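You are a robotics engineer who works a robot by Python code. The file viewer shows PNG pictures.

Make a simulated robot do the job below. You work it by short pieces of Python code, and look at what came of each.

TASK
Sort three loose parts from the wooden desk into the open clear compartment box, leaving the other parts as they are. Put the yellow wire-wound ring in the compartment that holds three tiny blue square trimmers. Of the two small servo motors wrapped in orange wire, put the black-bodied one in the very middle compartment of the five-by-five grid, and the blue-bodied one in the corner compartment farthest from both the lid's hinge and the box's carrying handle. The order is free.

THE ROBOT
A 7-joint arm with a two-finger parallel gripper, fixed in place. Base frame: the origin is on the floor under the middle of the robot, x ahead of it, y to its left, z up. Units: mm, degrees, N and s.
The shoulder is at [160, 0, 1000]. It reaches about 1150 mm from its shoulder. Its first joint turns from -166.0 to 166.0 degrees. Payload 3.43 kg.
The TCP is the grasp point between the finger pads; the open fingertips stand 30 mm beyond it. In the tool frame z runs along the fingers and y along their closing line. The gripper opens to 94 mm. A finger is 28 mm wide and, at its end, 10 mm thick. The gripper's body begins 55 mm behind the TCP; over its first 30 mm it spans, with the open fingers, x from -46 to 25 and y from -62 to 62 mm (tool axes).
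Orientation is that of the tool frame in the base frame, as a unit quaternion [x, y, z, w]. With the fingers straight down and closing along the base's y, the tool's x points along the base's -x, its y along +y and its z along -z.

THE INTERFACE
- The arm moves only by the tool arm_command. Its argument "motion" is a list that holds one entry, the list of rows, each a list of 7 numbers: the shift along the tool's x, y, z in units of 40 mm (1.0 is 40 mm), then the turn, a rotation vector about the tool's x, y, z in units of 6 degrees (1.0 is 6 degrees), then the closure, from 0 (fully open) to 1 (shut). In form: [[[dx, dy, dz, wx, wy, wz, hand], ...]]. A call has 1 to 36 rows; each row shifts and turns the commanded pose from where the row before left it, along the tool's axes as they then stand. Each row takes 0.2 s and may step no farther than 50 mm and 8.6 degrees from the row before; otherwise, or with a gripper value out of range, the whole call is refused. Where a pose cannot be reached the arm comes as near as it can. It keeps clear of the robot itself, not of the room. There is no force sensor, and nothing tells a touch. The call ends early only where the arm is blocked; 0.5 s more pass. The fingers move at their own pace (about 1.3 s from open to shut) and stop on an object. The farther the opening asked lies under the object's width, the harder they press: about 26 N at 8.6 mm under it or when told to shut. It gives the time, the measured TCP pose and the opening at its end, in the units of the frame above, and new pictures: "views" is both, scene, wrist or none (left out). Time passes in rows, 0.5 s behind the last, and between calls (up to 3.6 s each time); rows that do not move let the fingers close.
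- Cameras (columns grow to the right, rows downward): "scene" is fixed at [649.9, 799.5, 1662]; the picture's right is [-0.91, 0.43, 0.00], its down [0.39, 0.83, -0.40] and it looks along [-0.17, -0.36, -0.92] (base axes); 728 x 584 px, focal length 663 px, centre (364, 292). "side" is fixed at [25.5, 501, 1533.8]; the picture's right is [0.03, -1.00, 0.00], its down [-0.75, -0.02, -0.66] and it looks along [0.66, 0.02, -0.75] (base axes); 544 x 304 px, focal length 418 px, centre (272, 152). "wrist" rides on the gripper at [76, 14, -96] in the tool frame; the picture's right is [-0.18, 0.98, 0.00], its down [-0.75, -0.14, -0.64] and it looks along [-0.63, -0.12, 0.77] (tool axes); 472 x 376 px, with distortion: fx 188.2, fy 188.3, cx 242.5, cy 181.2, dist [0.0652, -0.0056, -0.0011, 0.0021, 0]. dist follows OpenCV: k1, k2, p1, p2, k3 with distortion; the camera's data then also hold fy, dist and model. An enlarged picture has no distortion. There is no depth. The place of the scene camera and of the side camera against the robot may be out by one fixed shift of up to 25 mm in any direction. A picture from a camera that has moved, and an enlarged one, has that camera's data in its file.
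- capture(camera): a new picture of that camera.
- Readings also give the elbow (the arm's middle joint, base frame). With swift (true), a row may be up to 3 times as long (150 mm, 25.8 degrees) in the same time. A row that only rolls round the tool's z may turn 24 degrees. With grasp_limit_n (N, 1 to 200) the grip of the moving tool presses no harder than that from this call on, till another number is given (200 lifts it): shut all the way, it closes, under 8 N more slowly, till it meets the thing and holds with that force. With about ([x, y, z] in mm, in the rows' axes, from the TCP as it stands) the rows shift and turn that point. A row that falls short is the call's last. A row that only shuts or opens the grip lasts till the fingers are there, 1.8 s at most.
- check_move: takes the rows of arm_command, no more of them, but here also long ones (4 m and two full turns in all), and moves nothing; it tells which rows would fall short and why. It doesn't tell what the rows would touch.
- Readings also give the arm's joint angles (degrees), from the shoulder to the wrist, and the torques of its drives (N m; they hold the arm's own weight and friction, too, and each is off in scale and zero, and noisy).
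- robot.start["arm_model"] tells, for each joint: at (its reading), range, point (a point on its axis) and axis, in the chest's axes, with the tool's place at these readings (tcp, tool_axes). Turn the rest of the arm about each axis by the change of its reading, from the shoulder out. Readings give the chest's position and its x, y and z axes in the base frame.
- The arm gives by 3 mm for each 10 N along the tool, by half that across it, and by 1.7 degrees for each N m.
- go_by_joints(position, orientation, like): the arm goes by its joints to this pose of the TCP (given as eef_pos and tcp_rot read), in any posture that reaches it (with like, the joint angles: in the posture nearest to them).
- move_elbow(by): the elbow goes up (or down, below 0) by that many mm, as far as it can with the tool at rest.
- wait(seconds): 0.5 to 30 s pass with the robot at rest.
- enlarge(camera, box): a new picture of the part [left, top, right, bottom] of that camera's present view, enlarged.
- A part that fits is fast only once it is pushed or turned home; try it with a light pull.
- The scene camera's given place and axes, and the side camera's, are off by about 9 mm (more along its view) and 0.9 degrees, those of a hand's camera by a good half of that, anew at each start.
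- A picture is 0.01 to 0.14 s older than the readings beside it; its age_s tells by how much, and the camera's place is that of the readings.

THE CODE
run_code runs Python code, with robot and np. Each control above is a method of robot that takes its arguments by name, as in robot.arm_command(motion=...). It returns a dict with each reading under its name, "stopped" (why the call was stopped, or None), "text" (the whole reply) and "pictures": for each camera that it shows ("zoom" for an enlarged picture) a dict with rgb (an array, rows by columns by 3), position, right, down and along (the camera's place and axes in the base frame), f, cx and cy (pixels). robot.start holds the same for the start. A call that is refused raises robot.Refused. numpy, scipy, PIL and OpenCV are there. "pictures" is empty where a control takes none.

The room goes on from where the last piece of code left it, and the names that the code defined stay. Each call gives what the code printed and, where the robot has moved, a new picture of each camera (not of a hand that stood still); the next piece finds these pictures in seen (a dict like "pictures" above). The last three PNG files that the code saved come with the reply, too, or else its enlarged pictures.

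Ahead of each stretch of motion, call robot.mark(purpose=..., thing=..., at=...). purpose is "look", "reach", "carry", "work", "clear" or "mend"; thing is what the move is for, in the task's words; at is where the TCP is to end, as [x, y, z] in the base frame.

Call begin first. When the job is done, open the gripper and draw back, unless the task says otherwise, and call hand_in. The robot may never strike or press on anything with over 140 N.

Request:
begin()

```text
The code runs in /workdir/runs/start0.
t: 0.0
eef_pos: [348.6, 310.0, 1069.6]
tcp_rot: [0.0, 1.0, 0.0, 0.001]
width: 94.1
joint angles: [-57.4, -7.3, 1.3, 133.0, 0.2, 54.3, 58.6]
joint torques: [1.34, -11.16, 1.76, -13.99, 0.21, 0.28, 0.0]
elbow: [146.3, -16.7, 1499.7]
chest position: [160.3, 1.0, 999.1]
chest axes: [[1.0, 0.0004, -0.0003], [-0.0004, 1.0, 0.0], [0.0003, 0.0, 1.0]]
at 0 s; pictures: scene, wrist, side
```

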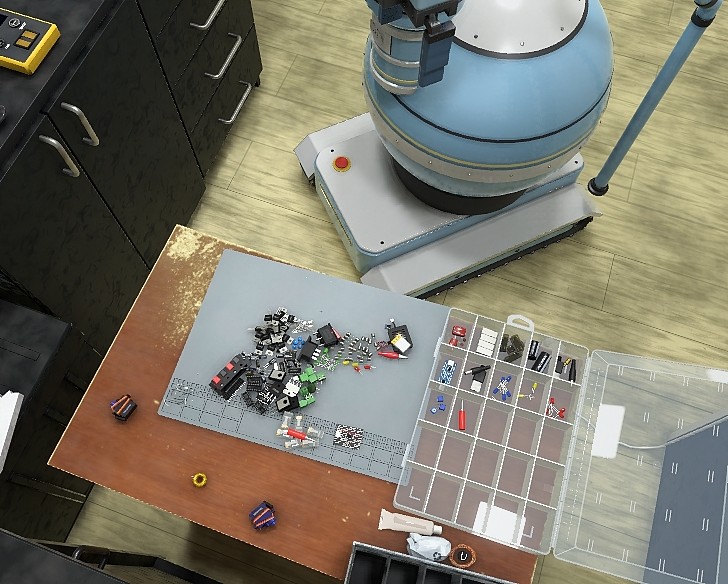

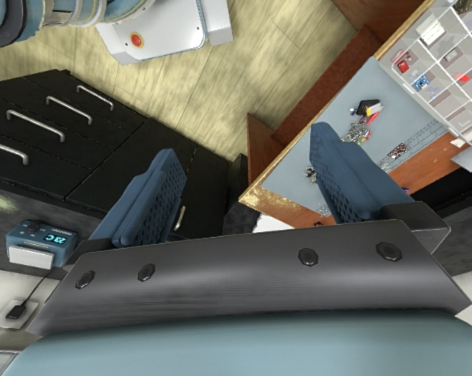

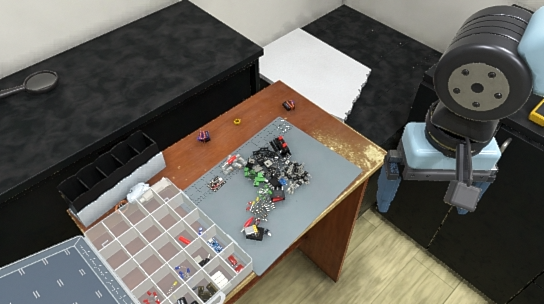

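```python
print(robot.start.keys())
for k,v in robot.start['pictures'].items():
    print(k,{a:b for a,b in v.items() if a!='rgb'})
print(robot.start['arm_model'])
r=robot.enlarge(camera='scene',box=[380,290,620,570])
print(r['text'])
print({a:b for a,b in r['pictures']['zoom'].items() if a!='rgb'}, r['pictures']['zoom']['rgb'].shape)
r=robot.enlarge(camera='scene',box=[90,380,290,540])
r=robot.enlarge(camera='side',box=[60,160,270,304])
```

```text
dict_keys(['stopped', 'text', 't', 'eef_pos', 'tcp_rot', 'width', 'joint angles', 'joint torques', 'elbow', 'chest position', 'chest axes', 'pictures', 'arm_model'])
scene {'position': array([ 649.9,  799.5, 1662. ]), 'right': array([-0.9051,  0.4253,  0.    ]), 'down': array([ 0.3894,  0.8287, -0.4019]), 'along': array([-0.1709, -0.3637, -0.9157]), 'f': 663.0, 'cx': 364.0, 'cy': 292.0, 'age_s': 0.039}
wrist {'position': array([ 271.4,  324.9, 1164.8]), 'right': array([1.826e-01, 9.832e-01, 9.000e-04]), 'down': array([ 0.7551, -0.1408,  0.6403]), 'along': array([ 0.6297, -0.1162, -0.7681]), 'f': 188.2, 'cx': 242.5, 'cy': 181.2, 'fy': 188.3, 'dist': array([ 0.0652, -0.0056, -0.0011,  0.0021,  0.    ]), 'model': 'radial', 'age_s': 0.046}
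side {'position': array([  25.5,  501. , 1533.8]), 'right': array([ 0.0288, -0.9996,  0.    ]), 'down': array([-0.7546, -0.0218, -0.6558]), 'along': array([ 0.6555,  0.0189, -0.7549]), 'f': 417.6, 'cx': 272.0, 'cy': 152.0, 'age_s': 0.043}
{'at': [-57.43, -7.31, 1.32, 133.05, 0.2, 54.27, 58.59], 'range': [[-164.0, 164.0], [-84.0, 118.0], [-147.0, 147.0], [2.0, 147.0], [-164.0, 164.0], [-115.0, 115.0], [-172.0, 172.0]], 'point': [[-0.3, 0.0, -158.5], [-0.3, 0.0, 1.5], [-10.6, -16.1, 149.8], [-12.6, -17.1, 501.1], [60.1, 102.3, 453.4], [187.1, 310.5, 277.9], [187.2, 310.4, 207.9]], 'axis': [[0.0003, 0.0, -1.0], [-0.8427, 0.5383, -0.0003], [-0.0689, -0.1073, 0.9918], [-0.8548, 0.519, -0.0032], [0.4229, 0.693, -0.5839], [-0.8537, 0.5207, -0.0004], [0.0004, -0.0001, -1.0]], 'slides': [False, False, False, False, False, False, False], 'tcp': [187.2, 310.4, 72.9], 'tool_axes': [[-1.0, -0.0004, -0.0004], [-0.0004, 1.0, -0.0001], [0.0004, -0.0001, -1.0]]}
2.09 times; it has an f, cx and cy of its own
{'position': array([ 649.9,  799.5, 1662. ]), 'right': array([-0.9051,  0.4253,  0.    ]), 'down': array([ 0.3894,  0.8287, -0.4019]), 'along': array([-0.1709, -0.3637, -0.9157]), 'f': 1382.8, 'cx': 80.3, 'cy': 4.2, 'age_s': 0.039} (584, 728, 3)
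at 0 s; pictures: 002_zoom.png, 003_zoom.png, 004_zoom.png
```

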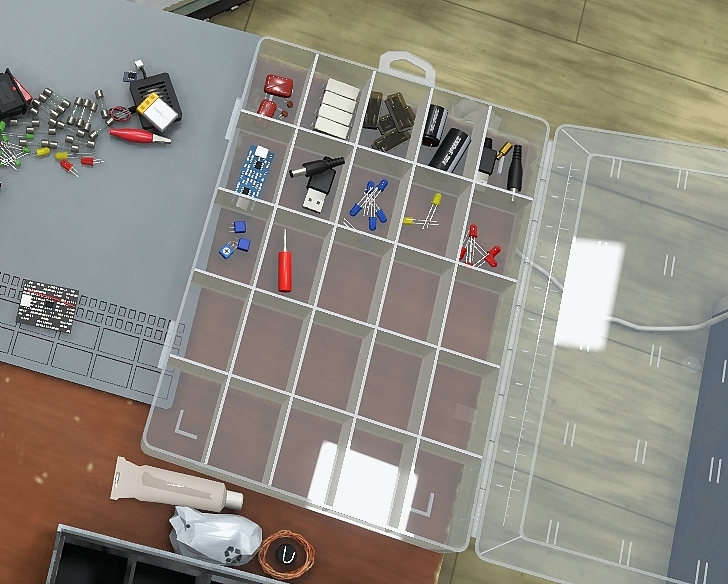

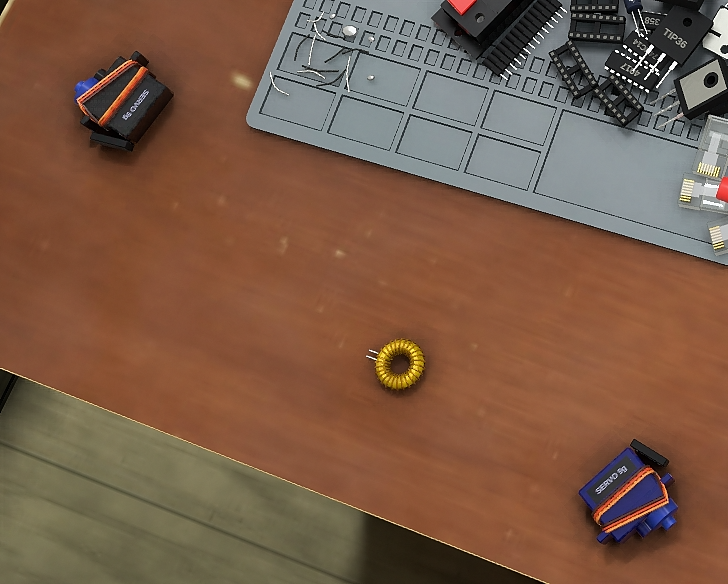

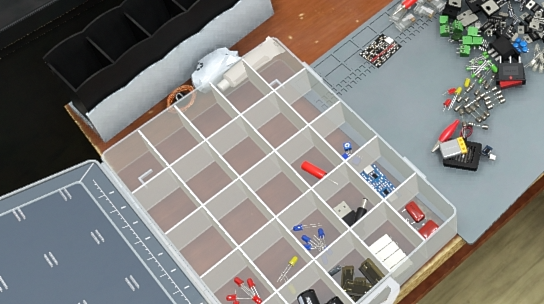

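```python
from PIL import Image
import cv2
Z={}
def zoom(name,cam,box,save=True):
    r=robot.enlarge(camera=cam,box=box)
    p=r['pictures']['zoom']; Z[name]=p
    if save: Image.fromarray(p['rgb']).save(name+'.png')
    print(name,p['rgb'].shape,p['f'],p['cx'],p['cy'])
    return p
zoom('s_black','scene',[88,380,158,436])
zoom('s_ring','scene',[165,452,235,508])
zoom('s_blue','scene',[228,488,298,544])
```

```text
s_black (584, 728, 3) 6895.2 2870.4 -914.4
s_ring (584, 728, 3) 6895.2 2069.6 -1663.2
s_blue (584, 728, 3) 6895.2 1414.4 -2037.6
at 0 s; pictures: s_black.png, s_ring.png, s_blue.png
```

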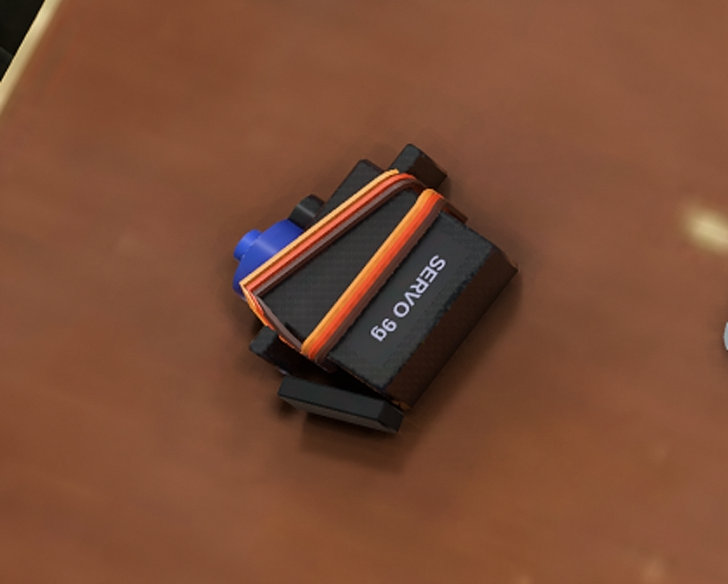

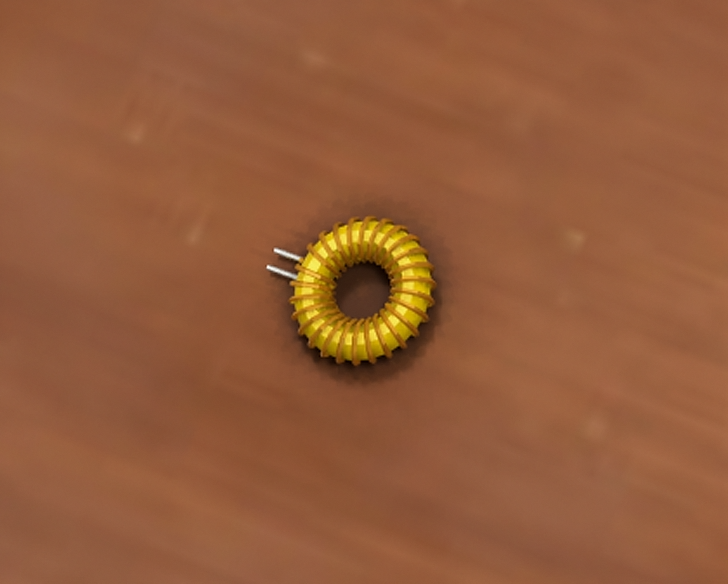

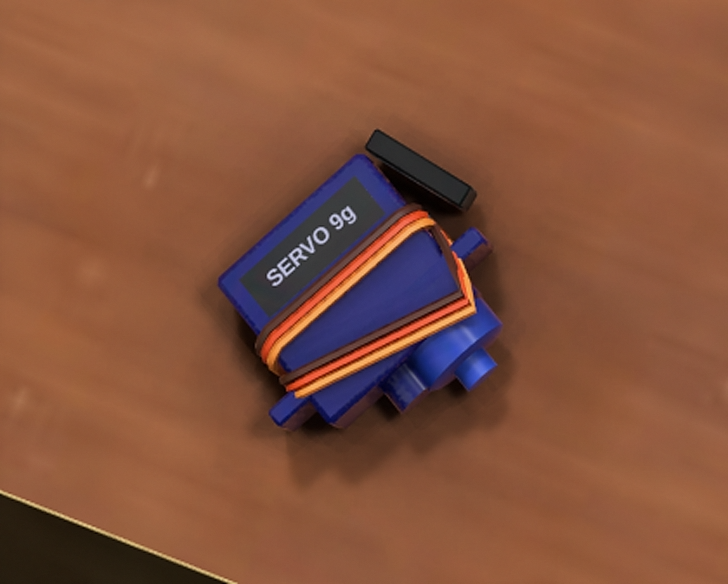

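```python
zoom('d_black','side',[259,88,319,122])
zoom('d_ring','side',[207,104,267,138])
zoom('d_blue','side',[174,119,234,153])
```

```text
d_black (304, 544, 3) 3734.0 120.0 572.2
d_ring (304, 544, 3) 3734.0 584.9 429.2
d_blue (304, 544, 3) 3734.0 880.0 295.1
at 0 s; pictures: d_black.png, d_ring.png, d_blue.png
```

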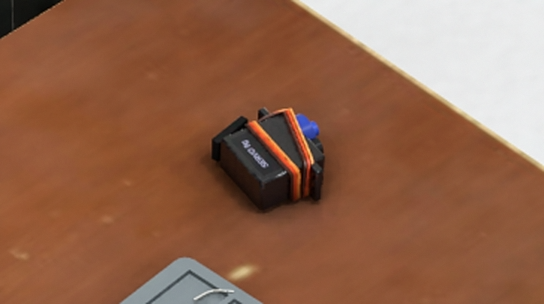

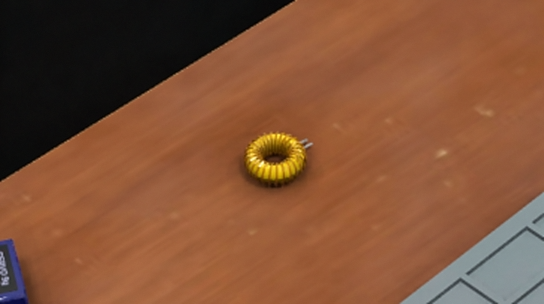

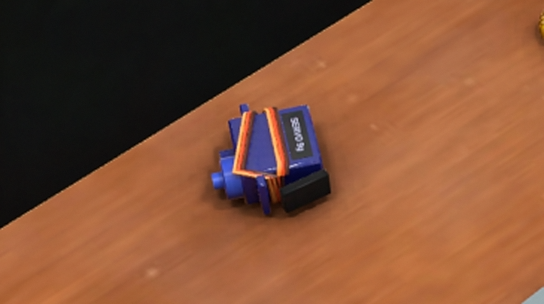

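```python
S0=robot.start['pictures']
def ray(p,u,v):
    if 'dist' in p and p.get('dist') is not None and np.any(p['dist']):
        K=np.array([[p['f'],0,p['cx']],[0,p.get('fy',p['f']),p['cy']],[0,0,1]])
        xy=cv2.undistortPoints(np.array([[[u,v]]],float),K,np.array(p['dist']))[0,0]
    else:
        xy=[(u-p['cx'])/p['f'],(v-p['cy'])/p.get('fy',p['f'])]
    d=p['along']+xy[0]*p['right']+xy[1]*p['down']
    return np.array(p['position'],float),d/np.linalg.norm(d)
def tri(*obs):
    A=np.zeros((3,3));b=np.zeros(3);rs=[ray(*o) for o in obs]
    for o,d in rs:
        M=np.eye(3)-np.outer(d,d);A+=M;b+=M@o
    x=np.linalg.solve(A,b)
    return x,[np.linalg.norm((np.eye(3)-np.outer(d,d))@(x-o)) for o,d in rs]
def onz(p,u,v,z):
    o,d=ray(p,u,v);return o+d*(z-o[2])/d[2]
np.set_printoptions(precision=1,suppress=True,linewidth=160)
print('ring',tri((Z['s_ring'],363,288),(Z['d_ring'],275,156)))
print('black',tri((Z['s_black'],408,298),(Z['d_black'],255,154)))
print('blue',tri((Z['s_blue'],311,245),(Z['d_blue'],297,134)))
zoom('s_box1','scene',[410,295,600,445])
zoom('s_box2','scene',[385,410,575,562])
zoom('d_box','side',[75,170,265,304])
```

```text
ring (array([786.8, 605.3, 778.8]), [np.float64(7.364960015032708), np.float64(7.364960015032785)])
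black (array([842.5, 478.7, 787.6]), [np.float64(7.105866827207473), np.float64(7.10586682720759)])
blue (array([732.4, 675.2, 787.1]), [np.float64(7.678622802258698), np.float64(7.6786228022588086)])
s_box1 (584, 728, 3) 2540.4 -176.3 -6.9
s_box2 (584, 728, 3) 2540.4 -80.5 -451.3
d_box (304, 544, 3) 947.4 503.4 -40.8
at 0 s; pictures: s_box1.png, s_box2.png, d_box.png
```

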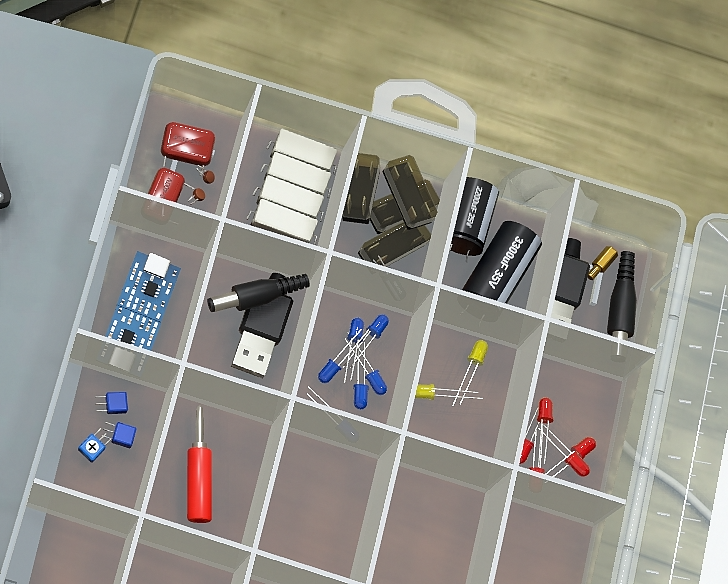

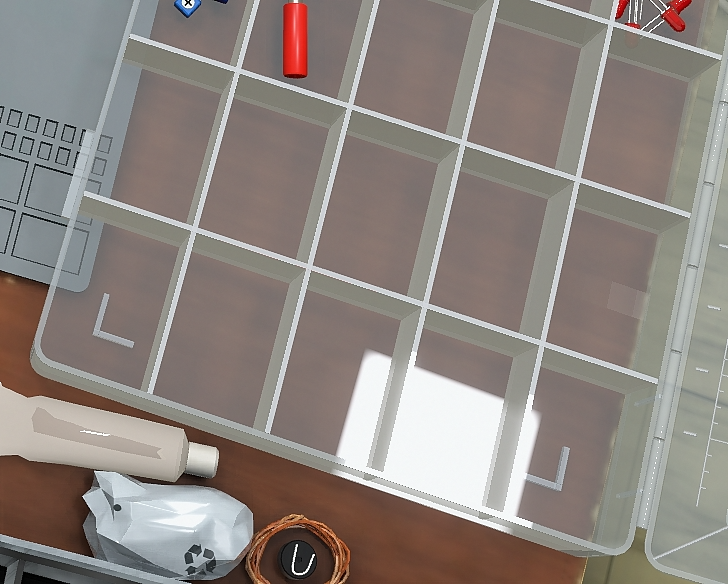

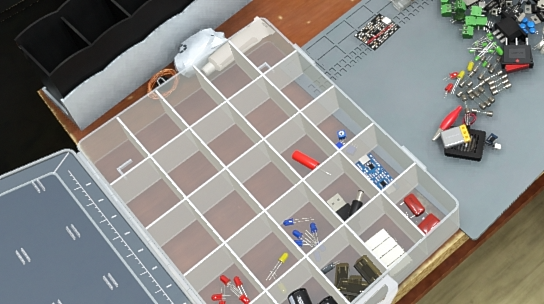

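```python
zoom('d_box1','side',[160,170,270,232])
zoom('d_box2','side',[150,225,260,287])
zoom('d_box3','side',[90,200,200,262])
```

```text
d_box1 (304, 544, 3) 2047.7 551.5 -88.3
d_box2 (304, 544, 3) 2047.7 600.5 -357.9
d_box3 (304, 544, 3) 2047.7 894.7 -235.4
at 0 s; pictures: d_box1.png, d_box2.png, d_box3.png
```

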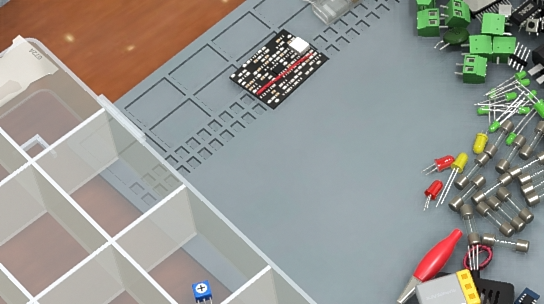

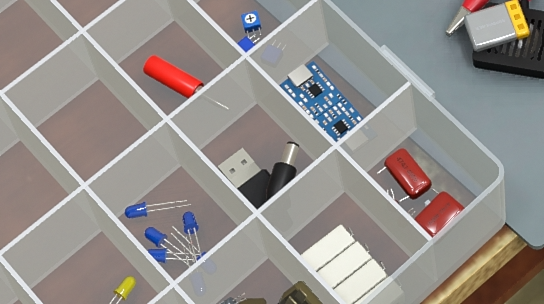

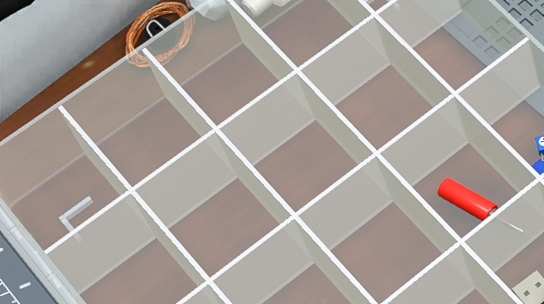

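```python
G={}
def add(n,im,u,v): G.setdefault(n,[]).append((im,u,v))
for n,uv in {(1,1):(228,220),(2,1):(331,253),(3,1):(438,286),(4,1):(547,320),(1,2):(187,365),(2,2):(296,398),(3,2):(405,432),(4,2):(516,466)}.items(): add(n,'s_box1',*uv)
for n,uv in {(1,3):(238,71),(2,3):(350,106),(3,3):(463,143),(4,3):(578,179),(1,4):(194,229),(2,4):(308,267),(3,4):(424,305),(4,4):(542,343)}.items(): add(n,'s_box2',*uv)
for n,uv in {(1,1):(337,146),(2,1):(257,212),(1,2):(245,57),(2,2):(166,119),(3,2):(84,187),(3,1):(172,283)}.items(): add(n,'d_box2',*uv)
for n,uv in {(1,4):(376,14),(2,4):(297,70),(3,4):(216,130),(4,4):(131,191),(1,3):(455,93),(2,3):(377,152),(3,3):(295,215),(4,3):(208,281)}.items(): add(n,'d_box3',*uv)
# refine on the bright crossing
from scipy.optimize import least_squares, minimize
from scipy.ndimage import map_coordinates, gaussian_filter
for n,o in sorted(G.items()):
    if len(o)>1:
        x,e=tri(*[(Z[a],u,v) for a,u,v in o]);print(n,x,np.round(e,1))
print('trimmer',tri((Z['s_box1'],92,446),(Z['d_box2'],250,19)))
print('wrist start',S0['wrist']['rgb'].shape)
zoom('w0','wrist',[340,0,472,140])
zoom('s_grip','scene',[350,0,480,105])
zoom('d_grip','side',[360,130,520,220])
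```

```text
(1, 1) [396.5 607.2 810.8] [6.8 6.8]
(1, 2) [434.2 647.6 810.8] [7.4 7.4]
(1, 3) [472.5 687.2 811.9] [7.7 7.7]
(1, 4) [509.9 726.9 812.3] [7.8 7.8]
(2, 1) [369.1 633.6 810.3] [7.5 7.5]
(2, 2) [405.9 674.  811.5] [7.7 7.7]
(2, 3) [444.1 713.6 812.1] [7.9 7.9]
(2, 4) [481.6 753.7 812.1] [8.3 8.3]
(3, 1) [340.7 660.4 810.1] [8.2 8.2]
(3, 2) [377.4 700.2 810.2] [8.1 8.1]
(3, 3) [415.6 740.2 811.2] [8.1 8.1]
(3, 4) [452.9 780.3 811.1] [8.5 8.5]
(4, 3) [386.8 766.9 811.2] [8.6 8.6]
(4, 4) [424.2 806.8 811.3] [8.7 8.7]
trimmer (array([470.3, 654. , 779.4]), [np.float64(8.179719701037937), np.float64(8.179719701038028)])
wrist start (376, 472, 3)
w0 (376, 472, 3) 537.1 -195.9 484.3
s_grip (584, 728, 3) 3687.6 80.3 1624.1
d_grip (304, 544, 3) 1410.6 -295.5 74.3
at 0 s; pictures: w0.png, s_grip.png, d_grip.png
```

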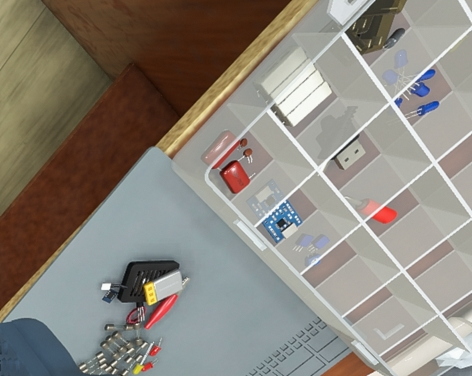

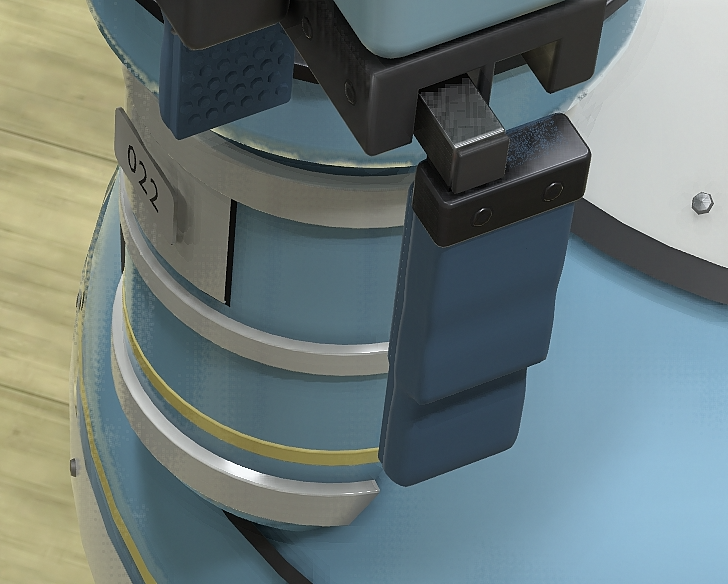

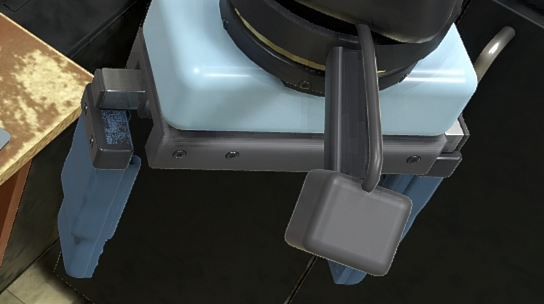

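```python
from scipy.spatial.transform import Rotation as Rot
def proj(p,X):
    X=np.atleast_2d(np.array(X,float))-p['position']
    c=np.stack([X@p['right'],X@p['down'],X@p['along']],1)
    x=c[:,0]/c[:,2];y=c[:,1]/c[:,2]
    if p.get('dist') is not None and np.any(p['dist']):
        k1,k2,p1,p2,k3=p['dist'];r2=x*x+y*y;g=1+k1*r2+k2*r2**2+k3*r2**3
        x,y=x*g+2*p1*x*y+p2*(r2+2*x*x),y*g+p1*(r2+2*y*y)+2*p2*x*y
    return np.stack([p['f']*x+p['cx'],p.get('fy',p['f'])*y+p['cy']],1)
T0=np.array(robot.start['eef_pos']);R0=Rot.from_quat(robot.start['tcp_rot']).as_matrix()
pts=np.array([[x,y,30] for y in(-57,-47,47,57) for x in(-14,14)],float)
W=T0+pts@R0.T
for n in['s_grip','d_grip']:
    print(n,proj(Z[n],W))
print(proj(S0['wrist'],W))
print({a:b for a,b in Z['w0'].items() if a!='rgb'})
zoom('w0b','wrist',[402,10,472,110])
zoom('w0f1','wrist',[80,130,240,258])
zoom('w0f2','wrist',[280,110,440,238])
```

```text
s_grip [[204.6 205.4]
 [317.4 165. ]
 [224.4 236.6]
 [337.6 195.8]
 [419.7 544.1]
 [536.7 499.6]
 [441.5 578.4]
 [558.9 533.5]]
d_grip [[321.1 254. ]
 [338.8 312. ]
 [297.  253.4]
 [314.  311.4]
 [ 71.  248. ]
 [ 80.8 305.6]
 [ 47.1 247.4]
 [ 56.  305. ]]
[[179.3 179.9]
 [164.5 151.8]
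 [190.5 178.2]
 [177.1 149.7]
 [303.5 161.2]
 [304.6 127.9]
 [316.8 159.2]
 [319.8 125.1]]
{'position': array([ 271.4,  324.9, 1164.8]), 'right': array([0.2, 1. , 0. ]), 'down': array([ 0.8, -0.1,  0.6]), 'along': array([ 0.6, -0.1, -0.8]), 'f': 537.1, 'cx': -195.9, 'cy': 484.3, 'age_s': 0.046}
w0b (376, 472, 3) 764.5 -478.6 641.8
w0f1 (376, 472, 3) 557.9 471.9 150.8
w0f2 (376, 472, 3) 559.6 -94.8 208.6
at 0 s; pictures: w0b.png, w0f1.png, w0f2.png
```

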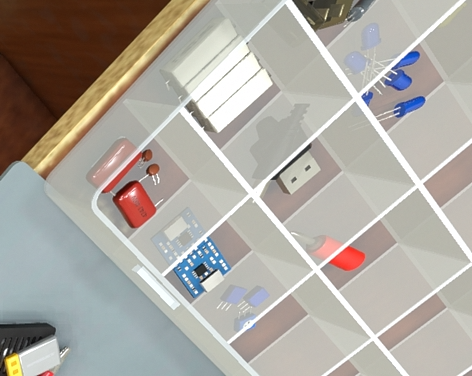

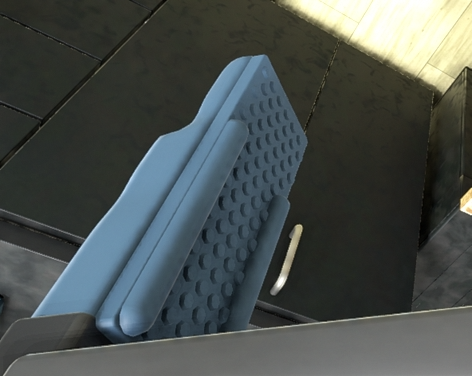

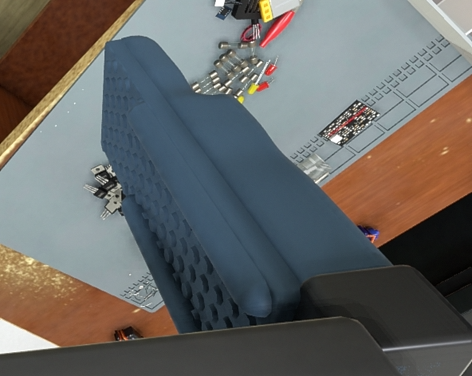

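```python
for n,uv in {(1,1):(252,196),(2,1):(356,102),(1,2):(318,268),(2,2):(422,172),(1,3):(376,336)}.items(): add(n,'w0b',*uv)
add('ring','s_ring',363,288);add('ring','d_ring',275,156)
add('black','s_black',408,298);add('black','d_black',255,154)
add('blue','s_blue',311,245);add('blue','d_blue',297,134)
add('trim','s_box1',92,446);add('trim','d_box2',250,19);add('trim','w0b',246,324)
def camof(name): return {'s':'scene','d':'side','w':'wrist'}[name[0]]
KN=[] # known points: (image,u,v,X,sigma mm)
def tool(T,R,p): return T+R@np.array(p,float)
KN.append(('s_grip',459,470,tool(T0,R0,[0,55,30]),2.0))
KN.append(('w0f1',266,55,tool(T0,R0,[13,-47,29.5]),1.0))
KN.append(('w0f1',307,143,tool(T0,R0,[-13,-47,29.5]),1.0))
KN.append(('w0f2',107,42,tool(T0,R0,[13,47,29.5]),1.0))
KN.append(('w0f2',103,150,tool(T0,R0,[-13,47,29.5]),1.0))
CAL={'scene':np.zeros(6),'side':np.zeros(6),'wrist':np.zeros(6)}
def fix(p,cam,cal=None):
    c=(cal or CAL)[cam]
    R=np.stack([p['right'],p['down'],p['along']],1)
    U,_,Vt=np.linalg.svd(R);R=U@Vt
    q=dict(p)
    q['position']=np.array(p['position'])+(R@c[:3] if cam=='wrist' else c[:3])
    R2=R@Rot.from_rotvec(np.radians(c[3:])).as_matrix()
    q['right'],q['down'],q['along']=R2.T
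    return q
def C(name): return fix(Z[name],camof(name))
from scipy.sparse import lil_matrix
def BA(verbose=True,extra=None):
    global CAL,PT
    names=[n for n,o in G.items() if len(o)>1]
    X0=np.array([tri(*[(C(a),u,v) for a,u,v in G[n]])[0] for n in names])
    byim={}
    for i,n in enumerate(names):
        for a,u,v in G[n]: byim.setdefault(a,[]).append((i,u,v))
    byim={a:np.array(l,float) for a,l in byim.items()}
    base={'scene':663,'side':417.6,'wrist':188.2}
    def res(x,split=False):
        cal={'scene':x[:6],'side':x[6:12],'wrist':x[12:18]};sh=x[18:21];X=x[21:].reshape(-1,3)
        out={}
        for a,l in byim.items():
            p=fix(Z[a],camof(a),cal)
            sg=max(1.0,0.2*p['f']/base[camof(a)])
            out[a]=((proj(p,X[l[:,0].astype(int)])-l[:,1:])/sg).ravel()
        k=[]
        for a,u,v,W,s in KN:
            p=fix(Z[a],camof(a),cal)
            k.append((proj(p,W)[0]-[u,v])*((W-p['position'])@p['along'])/p['f']/s)
        out['known']=np.concatenate(k)
        out['prior']=np.concatenate([(x[:3]-sh)/6,x[3:6]/0.55,(x[6:9]-sh)/6,x[9:12]/0.55,x[12:15]/3,x[15:18]/0.33,sh/11])
        gi=[i for i,n in enumerate(names) if isinstance(n,tuple) and len(n)==2 and not isinstance(n[0],str)]
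        out['level']=(X[gi,2]-X[gi,2].mean())/0.5
        if extra: out['extra']=extra(dict(zip(names,X)))
        return out if split else np.concatenate(list(out.values()))
    x0=np.concatenate([CAL['scene'],CAL['side'],CAL['wrist'],np.zeros(3),X0.ravel()])
    s=least_squares(res,x0,loss='soft_l1',f_scale=2.0,x_scale='jac')
    x=s.x;CAL={'scene':x[:6],'side':x[6:12],'wrist':x[12:18]};PT=dict(zip(names,x[21:].reshape(-1,3)))
    cov=np.linalg.pinv(s.jac.T@s.jac);sd=np.sqrt(np.diag(cov))
    global SD; SD=dict(zip(names,sd[21:].reshape(-1,3)))
    if verbose:
        for k,v in CAL.items(): print(k,np.round(v,2).tolist())
        print({a:round(float(np.sqrt(np.mean(r**2))),2) for a,r in res(x,True).items()})
BA()
for n in PT: print(n,PT[n],SD[n])
```

```text
scene [-5.78, 5.95, -7.8, -0.73, 0.07, -0.75]
side [2.28, 3.58, -18.59, 0.03, 0.04, -0.63]
wrist [-0.83, -0.15, 9.58, 0.09, 0.04, 0.42]
{'s_box1': 0.95, 'd_box2': 0.82, 'w0b': 2.6, 's_box2': 0.24, 'd_box3': 0.34, 's_ring': 0.08, 'd_ring': 0.17, 's_black': 0.14, 'd_black': 0.27, 's_blue': 0.03, 'd_blue': 0.05, 'known': 0.94, 'prior': 1.0, 'level': 0.31}
(1, 1) [394.3 614.1 793.6] [2.3 3.4 4.4]
(2, 1) [366.4 640.5 793.8] [2.2 3.7 4.4]
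(3, 1) [337.4 667.  793.6] [2.3 4.  4.4]
(1, 2) [431.3 655.1 793.4] [2.6 3.9 4.4]
(2, 2) [402.1 681.3 793.8] [2.5 4.2 4.4]
(3, 2) [373.8 707.2 793.4] [2.4 4.5 4.4]
(1, 3) [469.2 695.3 793.7] [2.9 4.3 4.4]
(2, 3) [440.5 721.4 793.8] [2.8 4.6 4.4]
(3, 3) [411.7 747.9 793.6] [2.7 4.9 4.4]
(4, 3) [382.5 774.3 793.6] [2.7 5.2 4.4]
(1, 4) [506.5 735.5 793.5] [3.3 4.8 4.4]
(2, 4) [477.8 762.1 793.5] [3.1 5.1 4.4]
(3, 4) [448.7 788.4 793.2] [3.  5.4 4.4]
(4, 4) [419.7 814.8 793.4] [2.9 5.7 4.4]
ring [788.1 615.9 755.8] [6.4 4.1 5.6]
black [845.5 488.8 764.9] [7.1 3.4 5.5]
blue [732.3 685.9 764.6] [5.7 4.6 5.4]
trim [467.5 661.8 760.4] [2.9 4.  4.9]
at 0 s; pictures: none, as the robot has not moved
```

```python
for n,o in G.items():
    for a,u,v in o:
        if a in('w0b','s_box1','d_box2') and n in PT: print(n,a,proj(C(a),PT[n])[0]-[u,v])
for a,u,v,W,s in KN: print(a,proj(C(a),W)[0]-[u,v])
def show(name,out,scale=2,pts=None,crop=None):
    im=Z[name]['rgb']
    im=cv2.resize(im,None,fx=scale,fy=scale,interpolation=cv2.INTER_CUBIC).copy()
    if pts is not None:
        for u,v in proj(C(name),pts):
            cv2.circle(im,(int(round(u*scale)),int(round(v*scale))),3,(255,0,255),-1)
    if crop: im=im[int(crop[1]*scale):int(crop[3]*scale),int(crop[0]*scale):int(crop[2]*scale)]
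    Image.fromarray(im).save(out)
show('w0b','o1.png',2,np.array(list(PT.values())))
show('s_box1','o2.png',1.5,np.array(list(PT.values())))
```

```text
(1, 1) s_box1 [-2.9 -0.4]
(1, 1) d_box2 [-0.9 -0.1]
(1, 1) w0b [ 0.2 -1.7]
(2, 1) s_box1 [-0.8  0.3]
(2, 1) d_box2 [-0.1 -0.9]
(2, 1) w0b [-0.4 -2.3]
(3, 1) s_box1 [1.  0.8]
(3, 1) d_box2 [ 1.4 -0.3]
(1, 2) s_box1 [-0.5 -0.5]
(1, 2) d_box2 [-0.5  0.1]
(1, 2) w0b [ 0.3 -0.1]
(2, 2) s_box1 [ 0.9 -0.2]
(2, 2) d_box2 [-0.4  1.9]
(2, 2) w0b [-0.3  8.5]
(3, 2) s_box1 [0.5 0.1]
(3, 2) d_box2 [ 0.4 -0.4]
(1, 3) w0b [-0.4  0.7]
trim s_box1 [0.1 0.5]
trim d_box2 [1.2 0.5]
trim w0b [0.6 0.4]
s_grip [14.7 -3.5]
w0f1 [3.1 4.5]
w0f1 [ 2.2 -0.6]
w0f2 [-3.3  3.6]
w0f2 [-2.9 -6.4]
at 0 s; pictures: o1.png, o2.png
```

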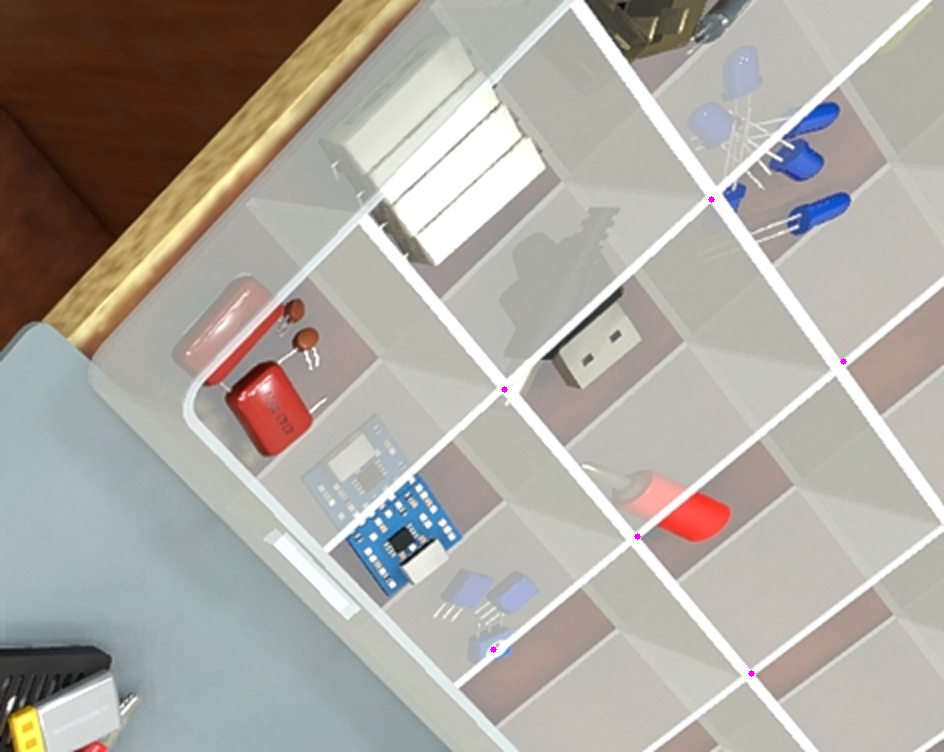

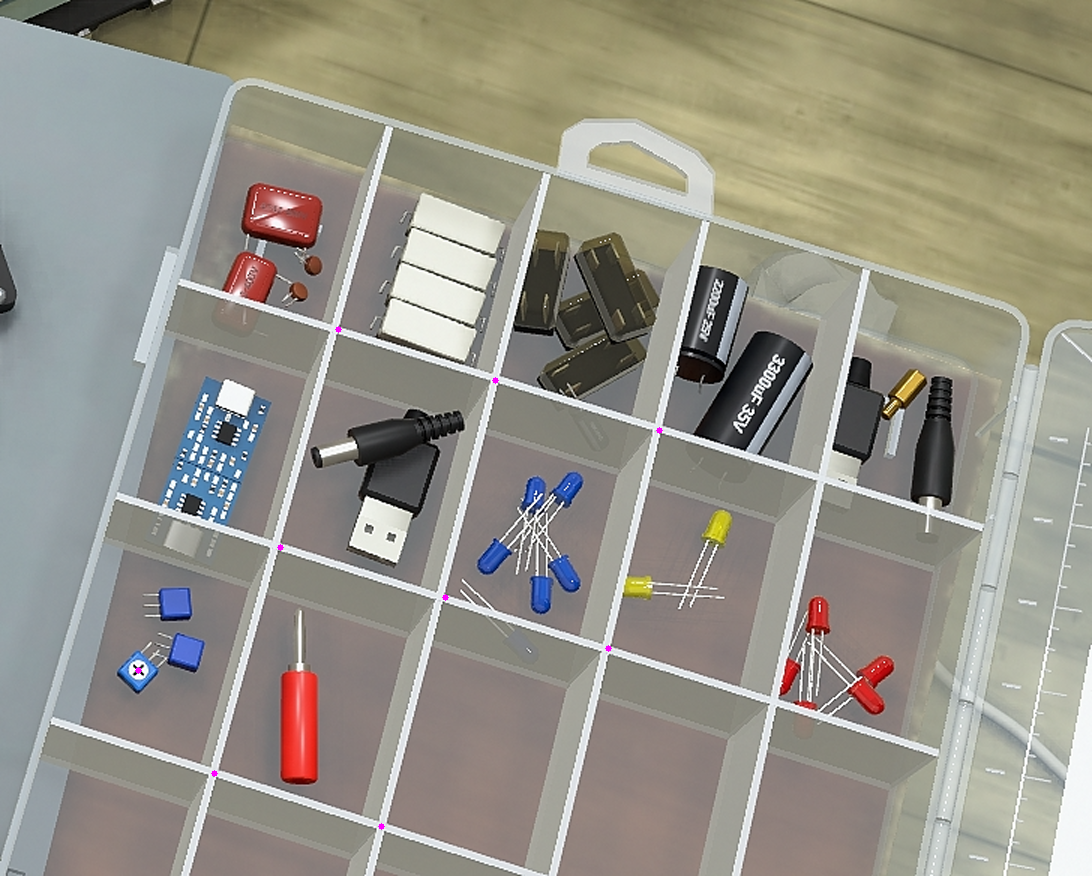

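```python
def gridfit():
    ks=[k for k in PT if isinstance(k,tuple) and len(k)==2 and not isinstance(k[0],str)]
    A=np.array([[1,k[0],k[1]] for k in ks],float);B=np.array([PT[k] for k in ks])
    M=np.linalg.lstsq(A,B,rcond=None)[0]
    return M,np.abs(A@M-B).max(0)
def gp(i,j): return np.array([1,i,j])@GM
def crossing(name,i,j,search=2.5):
    p=C(name);im=gaussian_filter(Z[name]['rgb'].astype(float).min(2),0.7);H,Wd=im.shape
    c=gp(i,j);a=GM[1]/np.linalg.norm(GM[1]);b=GM[2]/np.linalg.norm(GM[2])
    L=[]
    for d,n in((a,b),(b,a)):
        pts=[];sgn=set()
        for t in list(np.arange(-14,-2.9,1.0))+list(np.arange(3,14.1,1.0)):
            s=np.arange(-search-1.5,search+1.51,0.1)
            uv=proj(p,c+t*d+s[:,None]*n)
            if uv.min()<1 or uv[:,0].max()>Wd-2 or uv[:,1].max()>H-2: continue
            pr=map_coordinates(im,[uv[:,1],uv[:,0]],order=1)
            k=np.argmax(gaussian_filter(pr,3))
            if k<12 or k>len(s)-13: continue
            pk=pr[k];l=pr[max(0,k-16):k].min();r=pr[k:k+17].min()
            if pk-max(l,r)<15: continue
            i0=k
            while i0>0 and pr[i0]>(pk+l)/2: i0-=1
            i1=k
            while i1<len(s)-1 and pr[i1]>(pk+r)/2: i1+=1
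            pts.append((t,(s[i0]+s[i1])/2));sgn.add(t>0)
        if len(pts)<10 or len(sgn)<2: return None
        pts=np.array(pts)
        f=least_squares(lambda q:q[0]+q[1]*pts[:,0]-pts[:,1],[np.median(pts[:,1]),0],loss='cauchy',f_scale=0.1)
        if np.median(np.abs(f.fun))>0.15: return None
        L.append(f.x)
    # s_b = L0[0]+L0[1]*ta ; s_a = L1[0]+L1[1]*tb
    ta,tb=np.linalg.solve([[1,-L[1][1]],[-L[0][1],1]],[L[1][0],L[0][0]])
    return proj(p,c+ta*a+tb*b)[0]
def addgrid(name,search=2.5):
    cnt=0
    for i in range(1,5):
        for j in range(1,5):
            uv=crossing(name,i,j,search)
            G[(i,j)]=[o for o in G.get((i,j),[]) if o[0]!=name]
            if uv is not None: add((i,j),name,*uv);cnt+=1
    return cnt
GM,e=gridfit();print(GM,e)
for n in['s_box1','s_box2','d_box1','d_box2','d_box3','d_box','w0b','w0']: print(n,addgrid(n))
KN[1:]=[(a,u,v,W,2.5) for a,u,v,W,s in KN[1:]]
BA();GM,e=gridfit();print(GM,e,np.linalg.norm(GM[1]),np.linalg.norm(GM[2]),np.degrees(np.arctan2(GM[2][1],GM[2][0])))
for n in['ring','black','blue','trim']: print(n,PT[n],SD[n])

def Rdown(yaw):  # yaw: direction of the closing line (tool y) in the base, deg
    y=np.array([np.cos(np.radians(yaw)),np.sin(np.radians(yaw)),0]);z=np.array([0,0,-1.])
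    return np.stack([np.cross(y,z),y,z],1)
CMD={'T':T0.copy(),'R':R0.copy(),'h':0.0}
def hand(w): return float(np.clip(1-w/94.,0,1))
def rows_from(poses):
    T,R=CMD['T'],CMD['R'];rows=[]
    for T2,R2,h in poses:
        rows.append(list(R.T@(T2-T)/40)+list(np.degrees(Rot.from_matrix(R.T@R2).as_rotvec())/6)+[h]);T,R=T2,R2
    return [[float(v) for v in r] for r in rows]
def ease(n):
    t=np.arange(1,n+1)/n;return 0.5-0.5*np.cos(np.pi*t)
def line(T2,R2=None,h=None,n=None,vmax=45,frm=None):
    T,R,h0=frm or (CMD['T'],CMD['R'],CMD['h']);R2=R if R2 is None else R2;h=h0 if h is None else h
    T2=np.array(T2,float);rv=Rot.from_matrix(R.T@R2).as_rotvec()
    n=n or max(2,int(np.ceil(1.571*max(np.linalg.norm(T2-T)/vmax,np.degrees(np.linalg.norm(rv))/8))))
    return [(T+s*(T2-T),R@Rot.from_rotvec(s*rv).as_matrix(),h0+(h-h0)*min(1,s*1.3)) for s in ease(n)]
def go(poses,**kw):
    global LAST
    r=robot.arm_command(motion=[rows_from(poses)],**kw);LAST=r
    CMD['T'],CMD['R'],CMD['h']=poses[-1]
    Rm=Rot.from_quat(r['tcp_rot']).as_matrix()
    print('stopped',r['stopped'],'pos',r['eef_pos'],'err',np.array(r['eef_pos'])-CMD['T'],'roterr',np.round(np.degrees(Rot.from_matrix(Rm@CMD['R'].T).as_rotvec()),2).tolist(),'w',r['width'],'q',r['joint angles'],'tau',r['joint torques'])
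    return r
P=line([PT['ring'][0],PT['ring'][1],865],Rdown(47),hand(42))
print(len(P));print(robot.check_move(motion=[rows_from(P+line([PT['ring'][0],PT['ring'][1],780],frm=P[-1]))])['text'])
```

```text
[[386.  547.4 793.8]
 [-28.8  26.3  -0. ]
 [ 37.3  40.5  -0.1]] [0.9 0.3 0.2]
s_box1 10
s_box2 9
d_box1 2
d_box2 7
d_box3 9
d_box 16
w0b 5
w0 6
scene [0.25, 8.78, -6.96, -0.41, 0.5, -0.26]
side [0.37, 3.73, -11.83, -0.31, 0.2, -0.22]
wrist [-0.47, 0.29, 6.85, -0.02, -0.1, 0.08]
{'s_box1': 0.1, 'd_box2': 0.13, 'd_box': 0.19, 'w0b': 0.2, 'w0': 0.15, 'd_box3': 0.1, 's_box2': 0.04, 'd_box1': 0.04, 's_ring': 0.09, 'd_ring': 0.19, 's_black': 0.07, 'd_black': 0.14, 's_blue': 0.01, 'd_blue': 0.02, 'known': 0.53, 'prior': 0.66, 'level': 0.08}
[[383.6 547.3 791.5]
 [-28.7  26.8  -0. ]
 [ 37.8  40.6   0. ]] [0.1 0.  0.1] 39.319479634471904 55.48595842994816 46.995641541321966
ring [787.6 613.1 753. ] [5.8 3.9 5.3]
black [844.  484.7 761.9] [6.4 3.2 5.2]
blue [732.4 684.  762. ] [5.2 4.4 5.1]
trim [466.2 662.4 758.4] [2.6 3.9 4.6]
20
every row is in reach
at 0 s; pictures: scene, wrist, side
```

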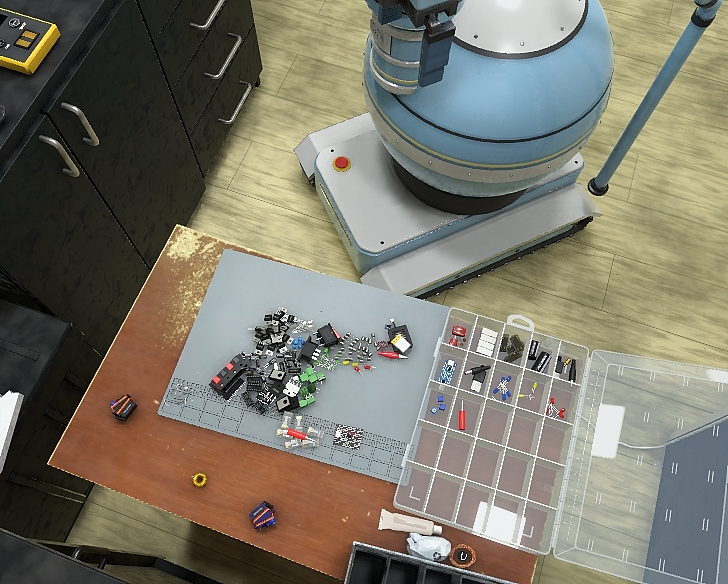

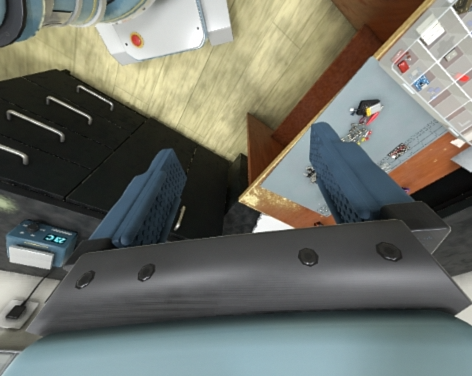

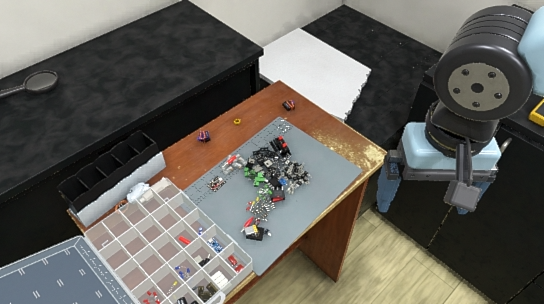

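```python
zoom('s_full','scene',[0,0,728,584],False)
zoom('s_mat1','scene',[150,320,310,448],False)
zoom('s_mat2','scene',[270,365,430,493],False)
zoom('s_mat3','scene',[270,280,430,408],False)
zoom('s_desk','scene',[30,210,490,580],False)
zoom('d_mat1','side',[230,105,360,178],False)
zoom('d_mat2','side',[170,150,300,223],False)
zoom('d_mat3','side',[205,195,335,268],False)
zoom('d_desk','side',[130,70,400,222],False)
zoom('w0m','wrist',[335,85,455,181],False)
zoom('s_trim','scene',[400,372,490,444])
zoom('s_corner','scene',[380,450,470,522])
zoom('s_mid','scene',[450,390,540,462])
```

```text
s_full (584, 728, 3) 663.0 364.0 292.0
s_mat1 (584, 728, 3) 3016.7 973.7 -126.6
s_mat2 (584, 728, 3) 3016.7 427.7 -331.4
s_mat3 (584, 728, 3) 3016.7 427.7 55.4
s_desk (584, 728, 3) 1046.5 528.2 129.4
d_mat1 (304, 544, 3) 1739.1 176.2 195.7
d_mat2 (304, 544, 3) 1739.1 426.1 8.3
d_mat3 (304, 544, 3) 1739.1 280.3 -179.1
d_desk (304, 544, 3) 835.2 286.0 164.0
w0m (376, 472, 3) 761.3 -345.9 376.2
s_trim (584, 728, 3) 5363.0 -291.2 -646.3
s_corner (584, 728, 3) 5363.0 -129.4 -1277.2
s_mid (584, 728, 3) 5363.0 -695.6 -791.9
at 0 s; pictures: s_trim.png, s_corner.png, s_mid.png
```

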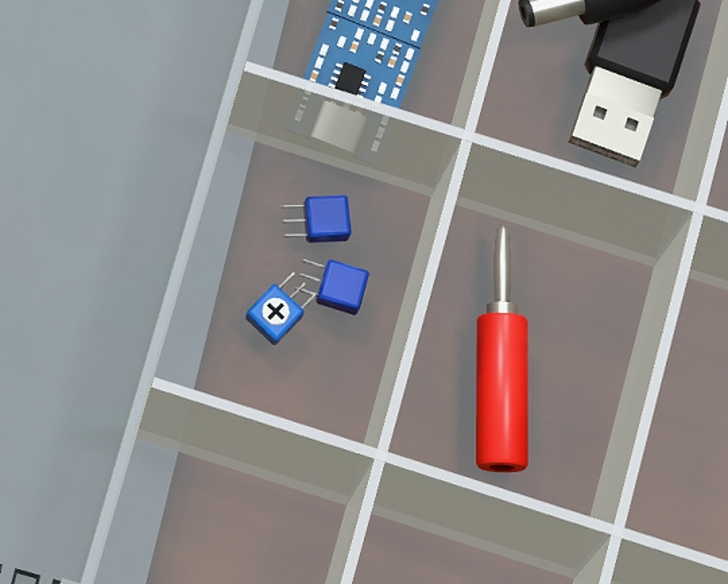

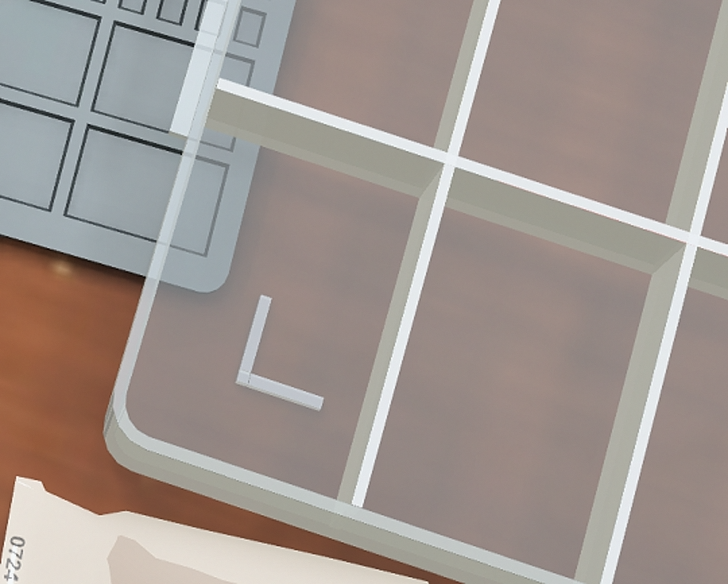

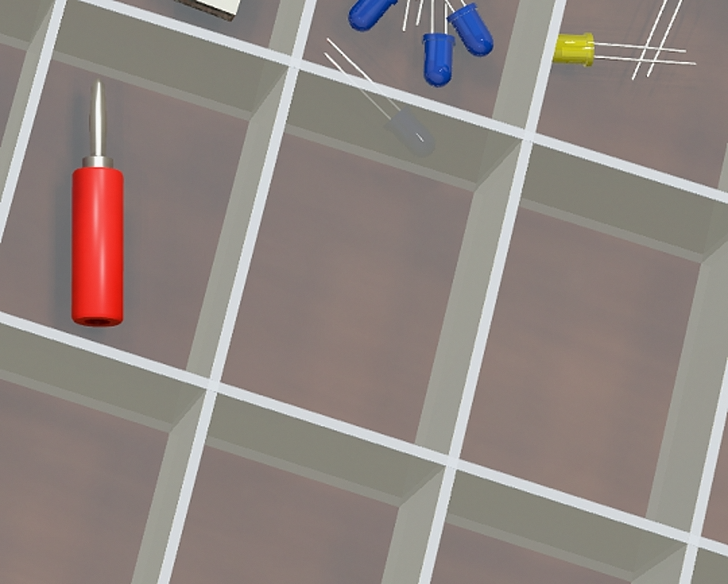

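```python
robot.mark(purpose='reach',thing='yellow wire-wound ring',at=[788,613,778])
P=line([PT['ring'][0],PT['ring'][1],850],Rdown(47),hand(40),vmax=48)
r=go(P)
POSE={}
POSE['h1']=(np.array(r['eef_pos']),Rot.from_quat(r['tcp_rot']).as_matrix(),r['width'])
print(proj(fix(robot.capture(camera='wrist')['pictures']['wrist'],'wrist'),[PT['ring'],PT['black'],PT['blue']]))
```

```text
stopped None pos [785.7, 614.2, 850.4] err [-1.9  1.1  0.4] roterr [-0.09, 0.4, 0.29] w 39.6 q [-47.6, 61.5, -7.5, 53.3, 7.4, 65.9, 83.7] tau [1.08, -51.1, 0.41, -15.34, 0.17, 0.38, 0.0]
[[245.5 120.1]
 [223.1 214.6]
 [244.1 -13.7]]
at 5 s; pictures: scene, wrist, side
```

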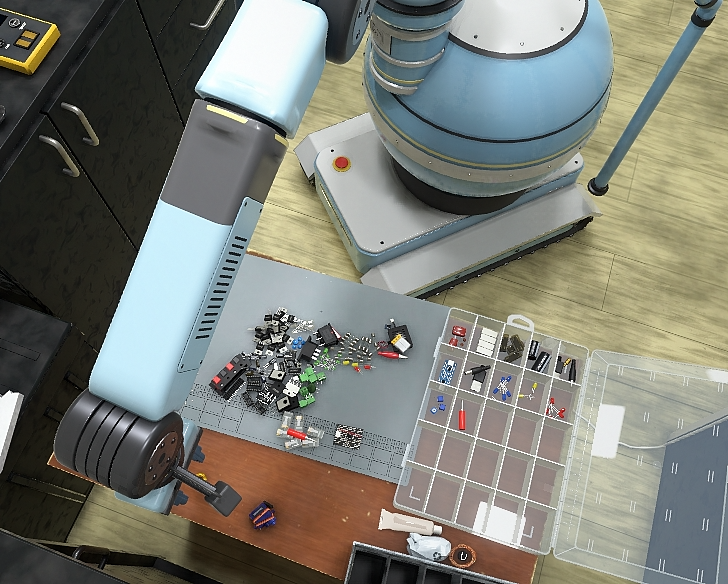

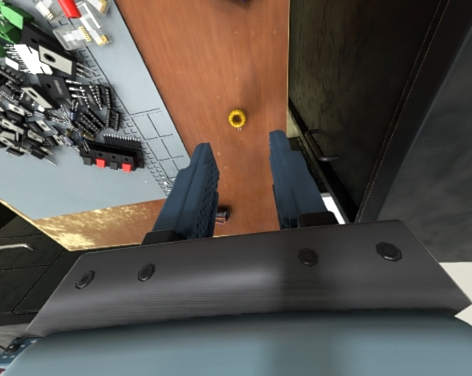

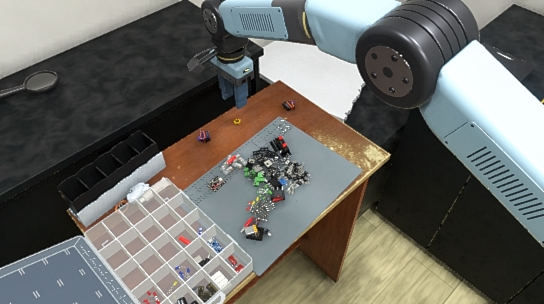

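```python
zoom('w1_full','wrist',[0,0,472,376],False)
zoom('w1_a','wrist',[60,0,200,112],False)
zoom('w1_b','wrist',[80,90,220,202],False)
zoom('w1_ring','wrist',[185,85,295,173])
zoom('d1_grip','side',[190,62,300,130])
zoom('s1_grip','scene',[120,440,240,536])
```

```text
w1_full (376, 472, 3) 198.6 242.9 181.4
w1_a (376, 472, 3) 666.1 614.6 607.6
w1_b (376, 472, 3) 641.3 540.5 305.3
w1_ring (376, 472, 3) 812.0 246.8 409.4
d1_grip (304, 544, 3) 1867.0 392.7 402.4
s1_grip (584, 728, 3) 4022.2 1480.3 -897.1
at 5 s; pictures: w1_ring.png, d1_grip.png, s1_grip.png
```

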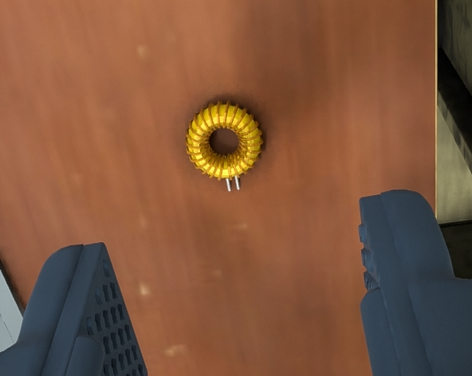

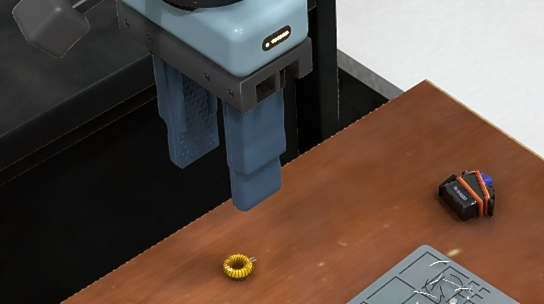

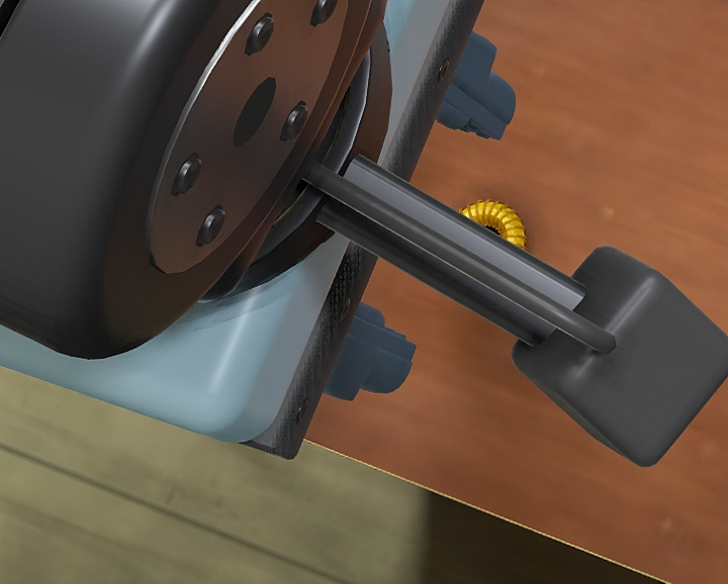

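```python
zoom('d1_tip','side',[208,80,268,114],False)
zoom('s1_tip','scene',[150,462,215,514],False)
zoom('w1_tip','wrist',[190,110,295,194],False)
T1,R1,w1=POSE['h1']
pts=np.array([tool(T1,R1,[x,s*y,30]) for s in(-1,1) for y in(w1/2,w1/2+10) for x in(-14,14)])
show('d1_tip','o1.png',2,pts);show('s1_tip','o2.png',1.5,pts);show('w1_tip','o3.png',2,pts)
```

```text
d1_tip (304, 544, 3) 3734.0 576.0 643.8
s1_tip (584, 728, 3) 7425.7 2396.8 -1903.2
w1_tip (376, 472, 3) 850.1 236.2 318.2
at 5 s; pictures: o1.png, o2.png, o3.png
```

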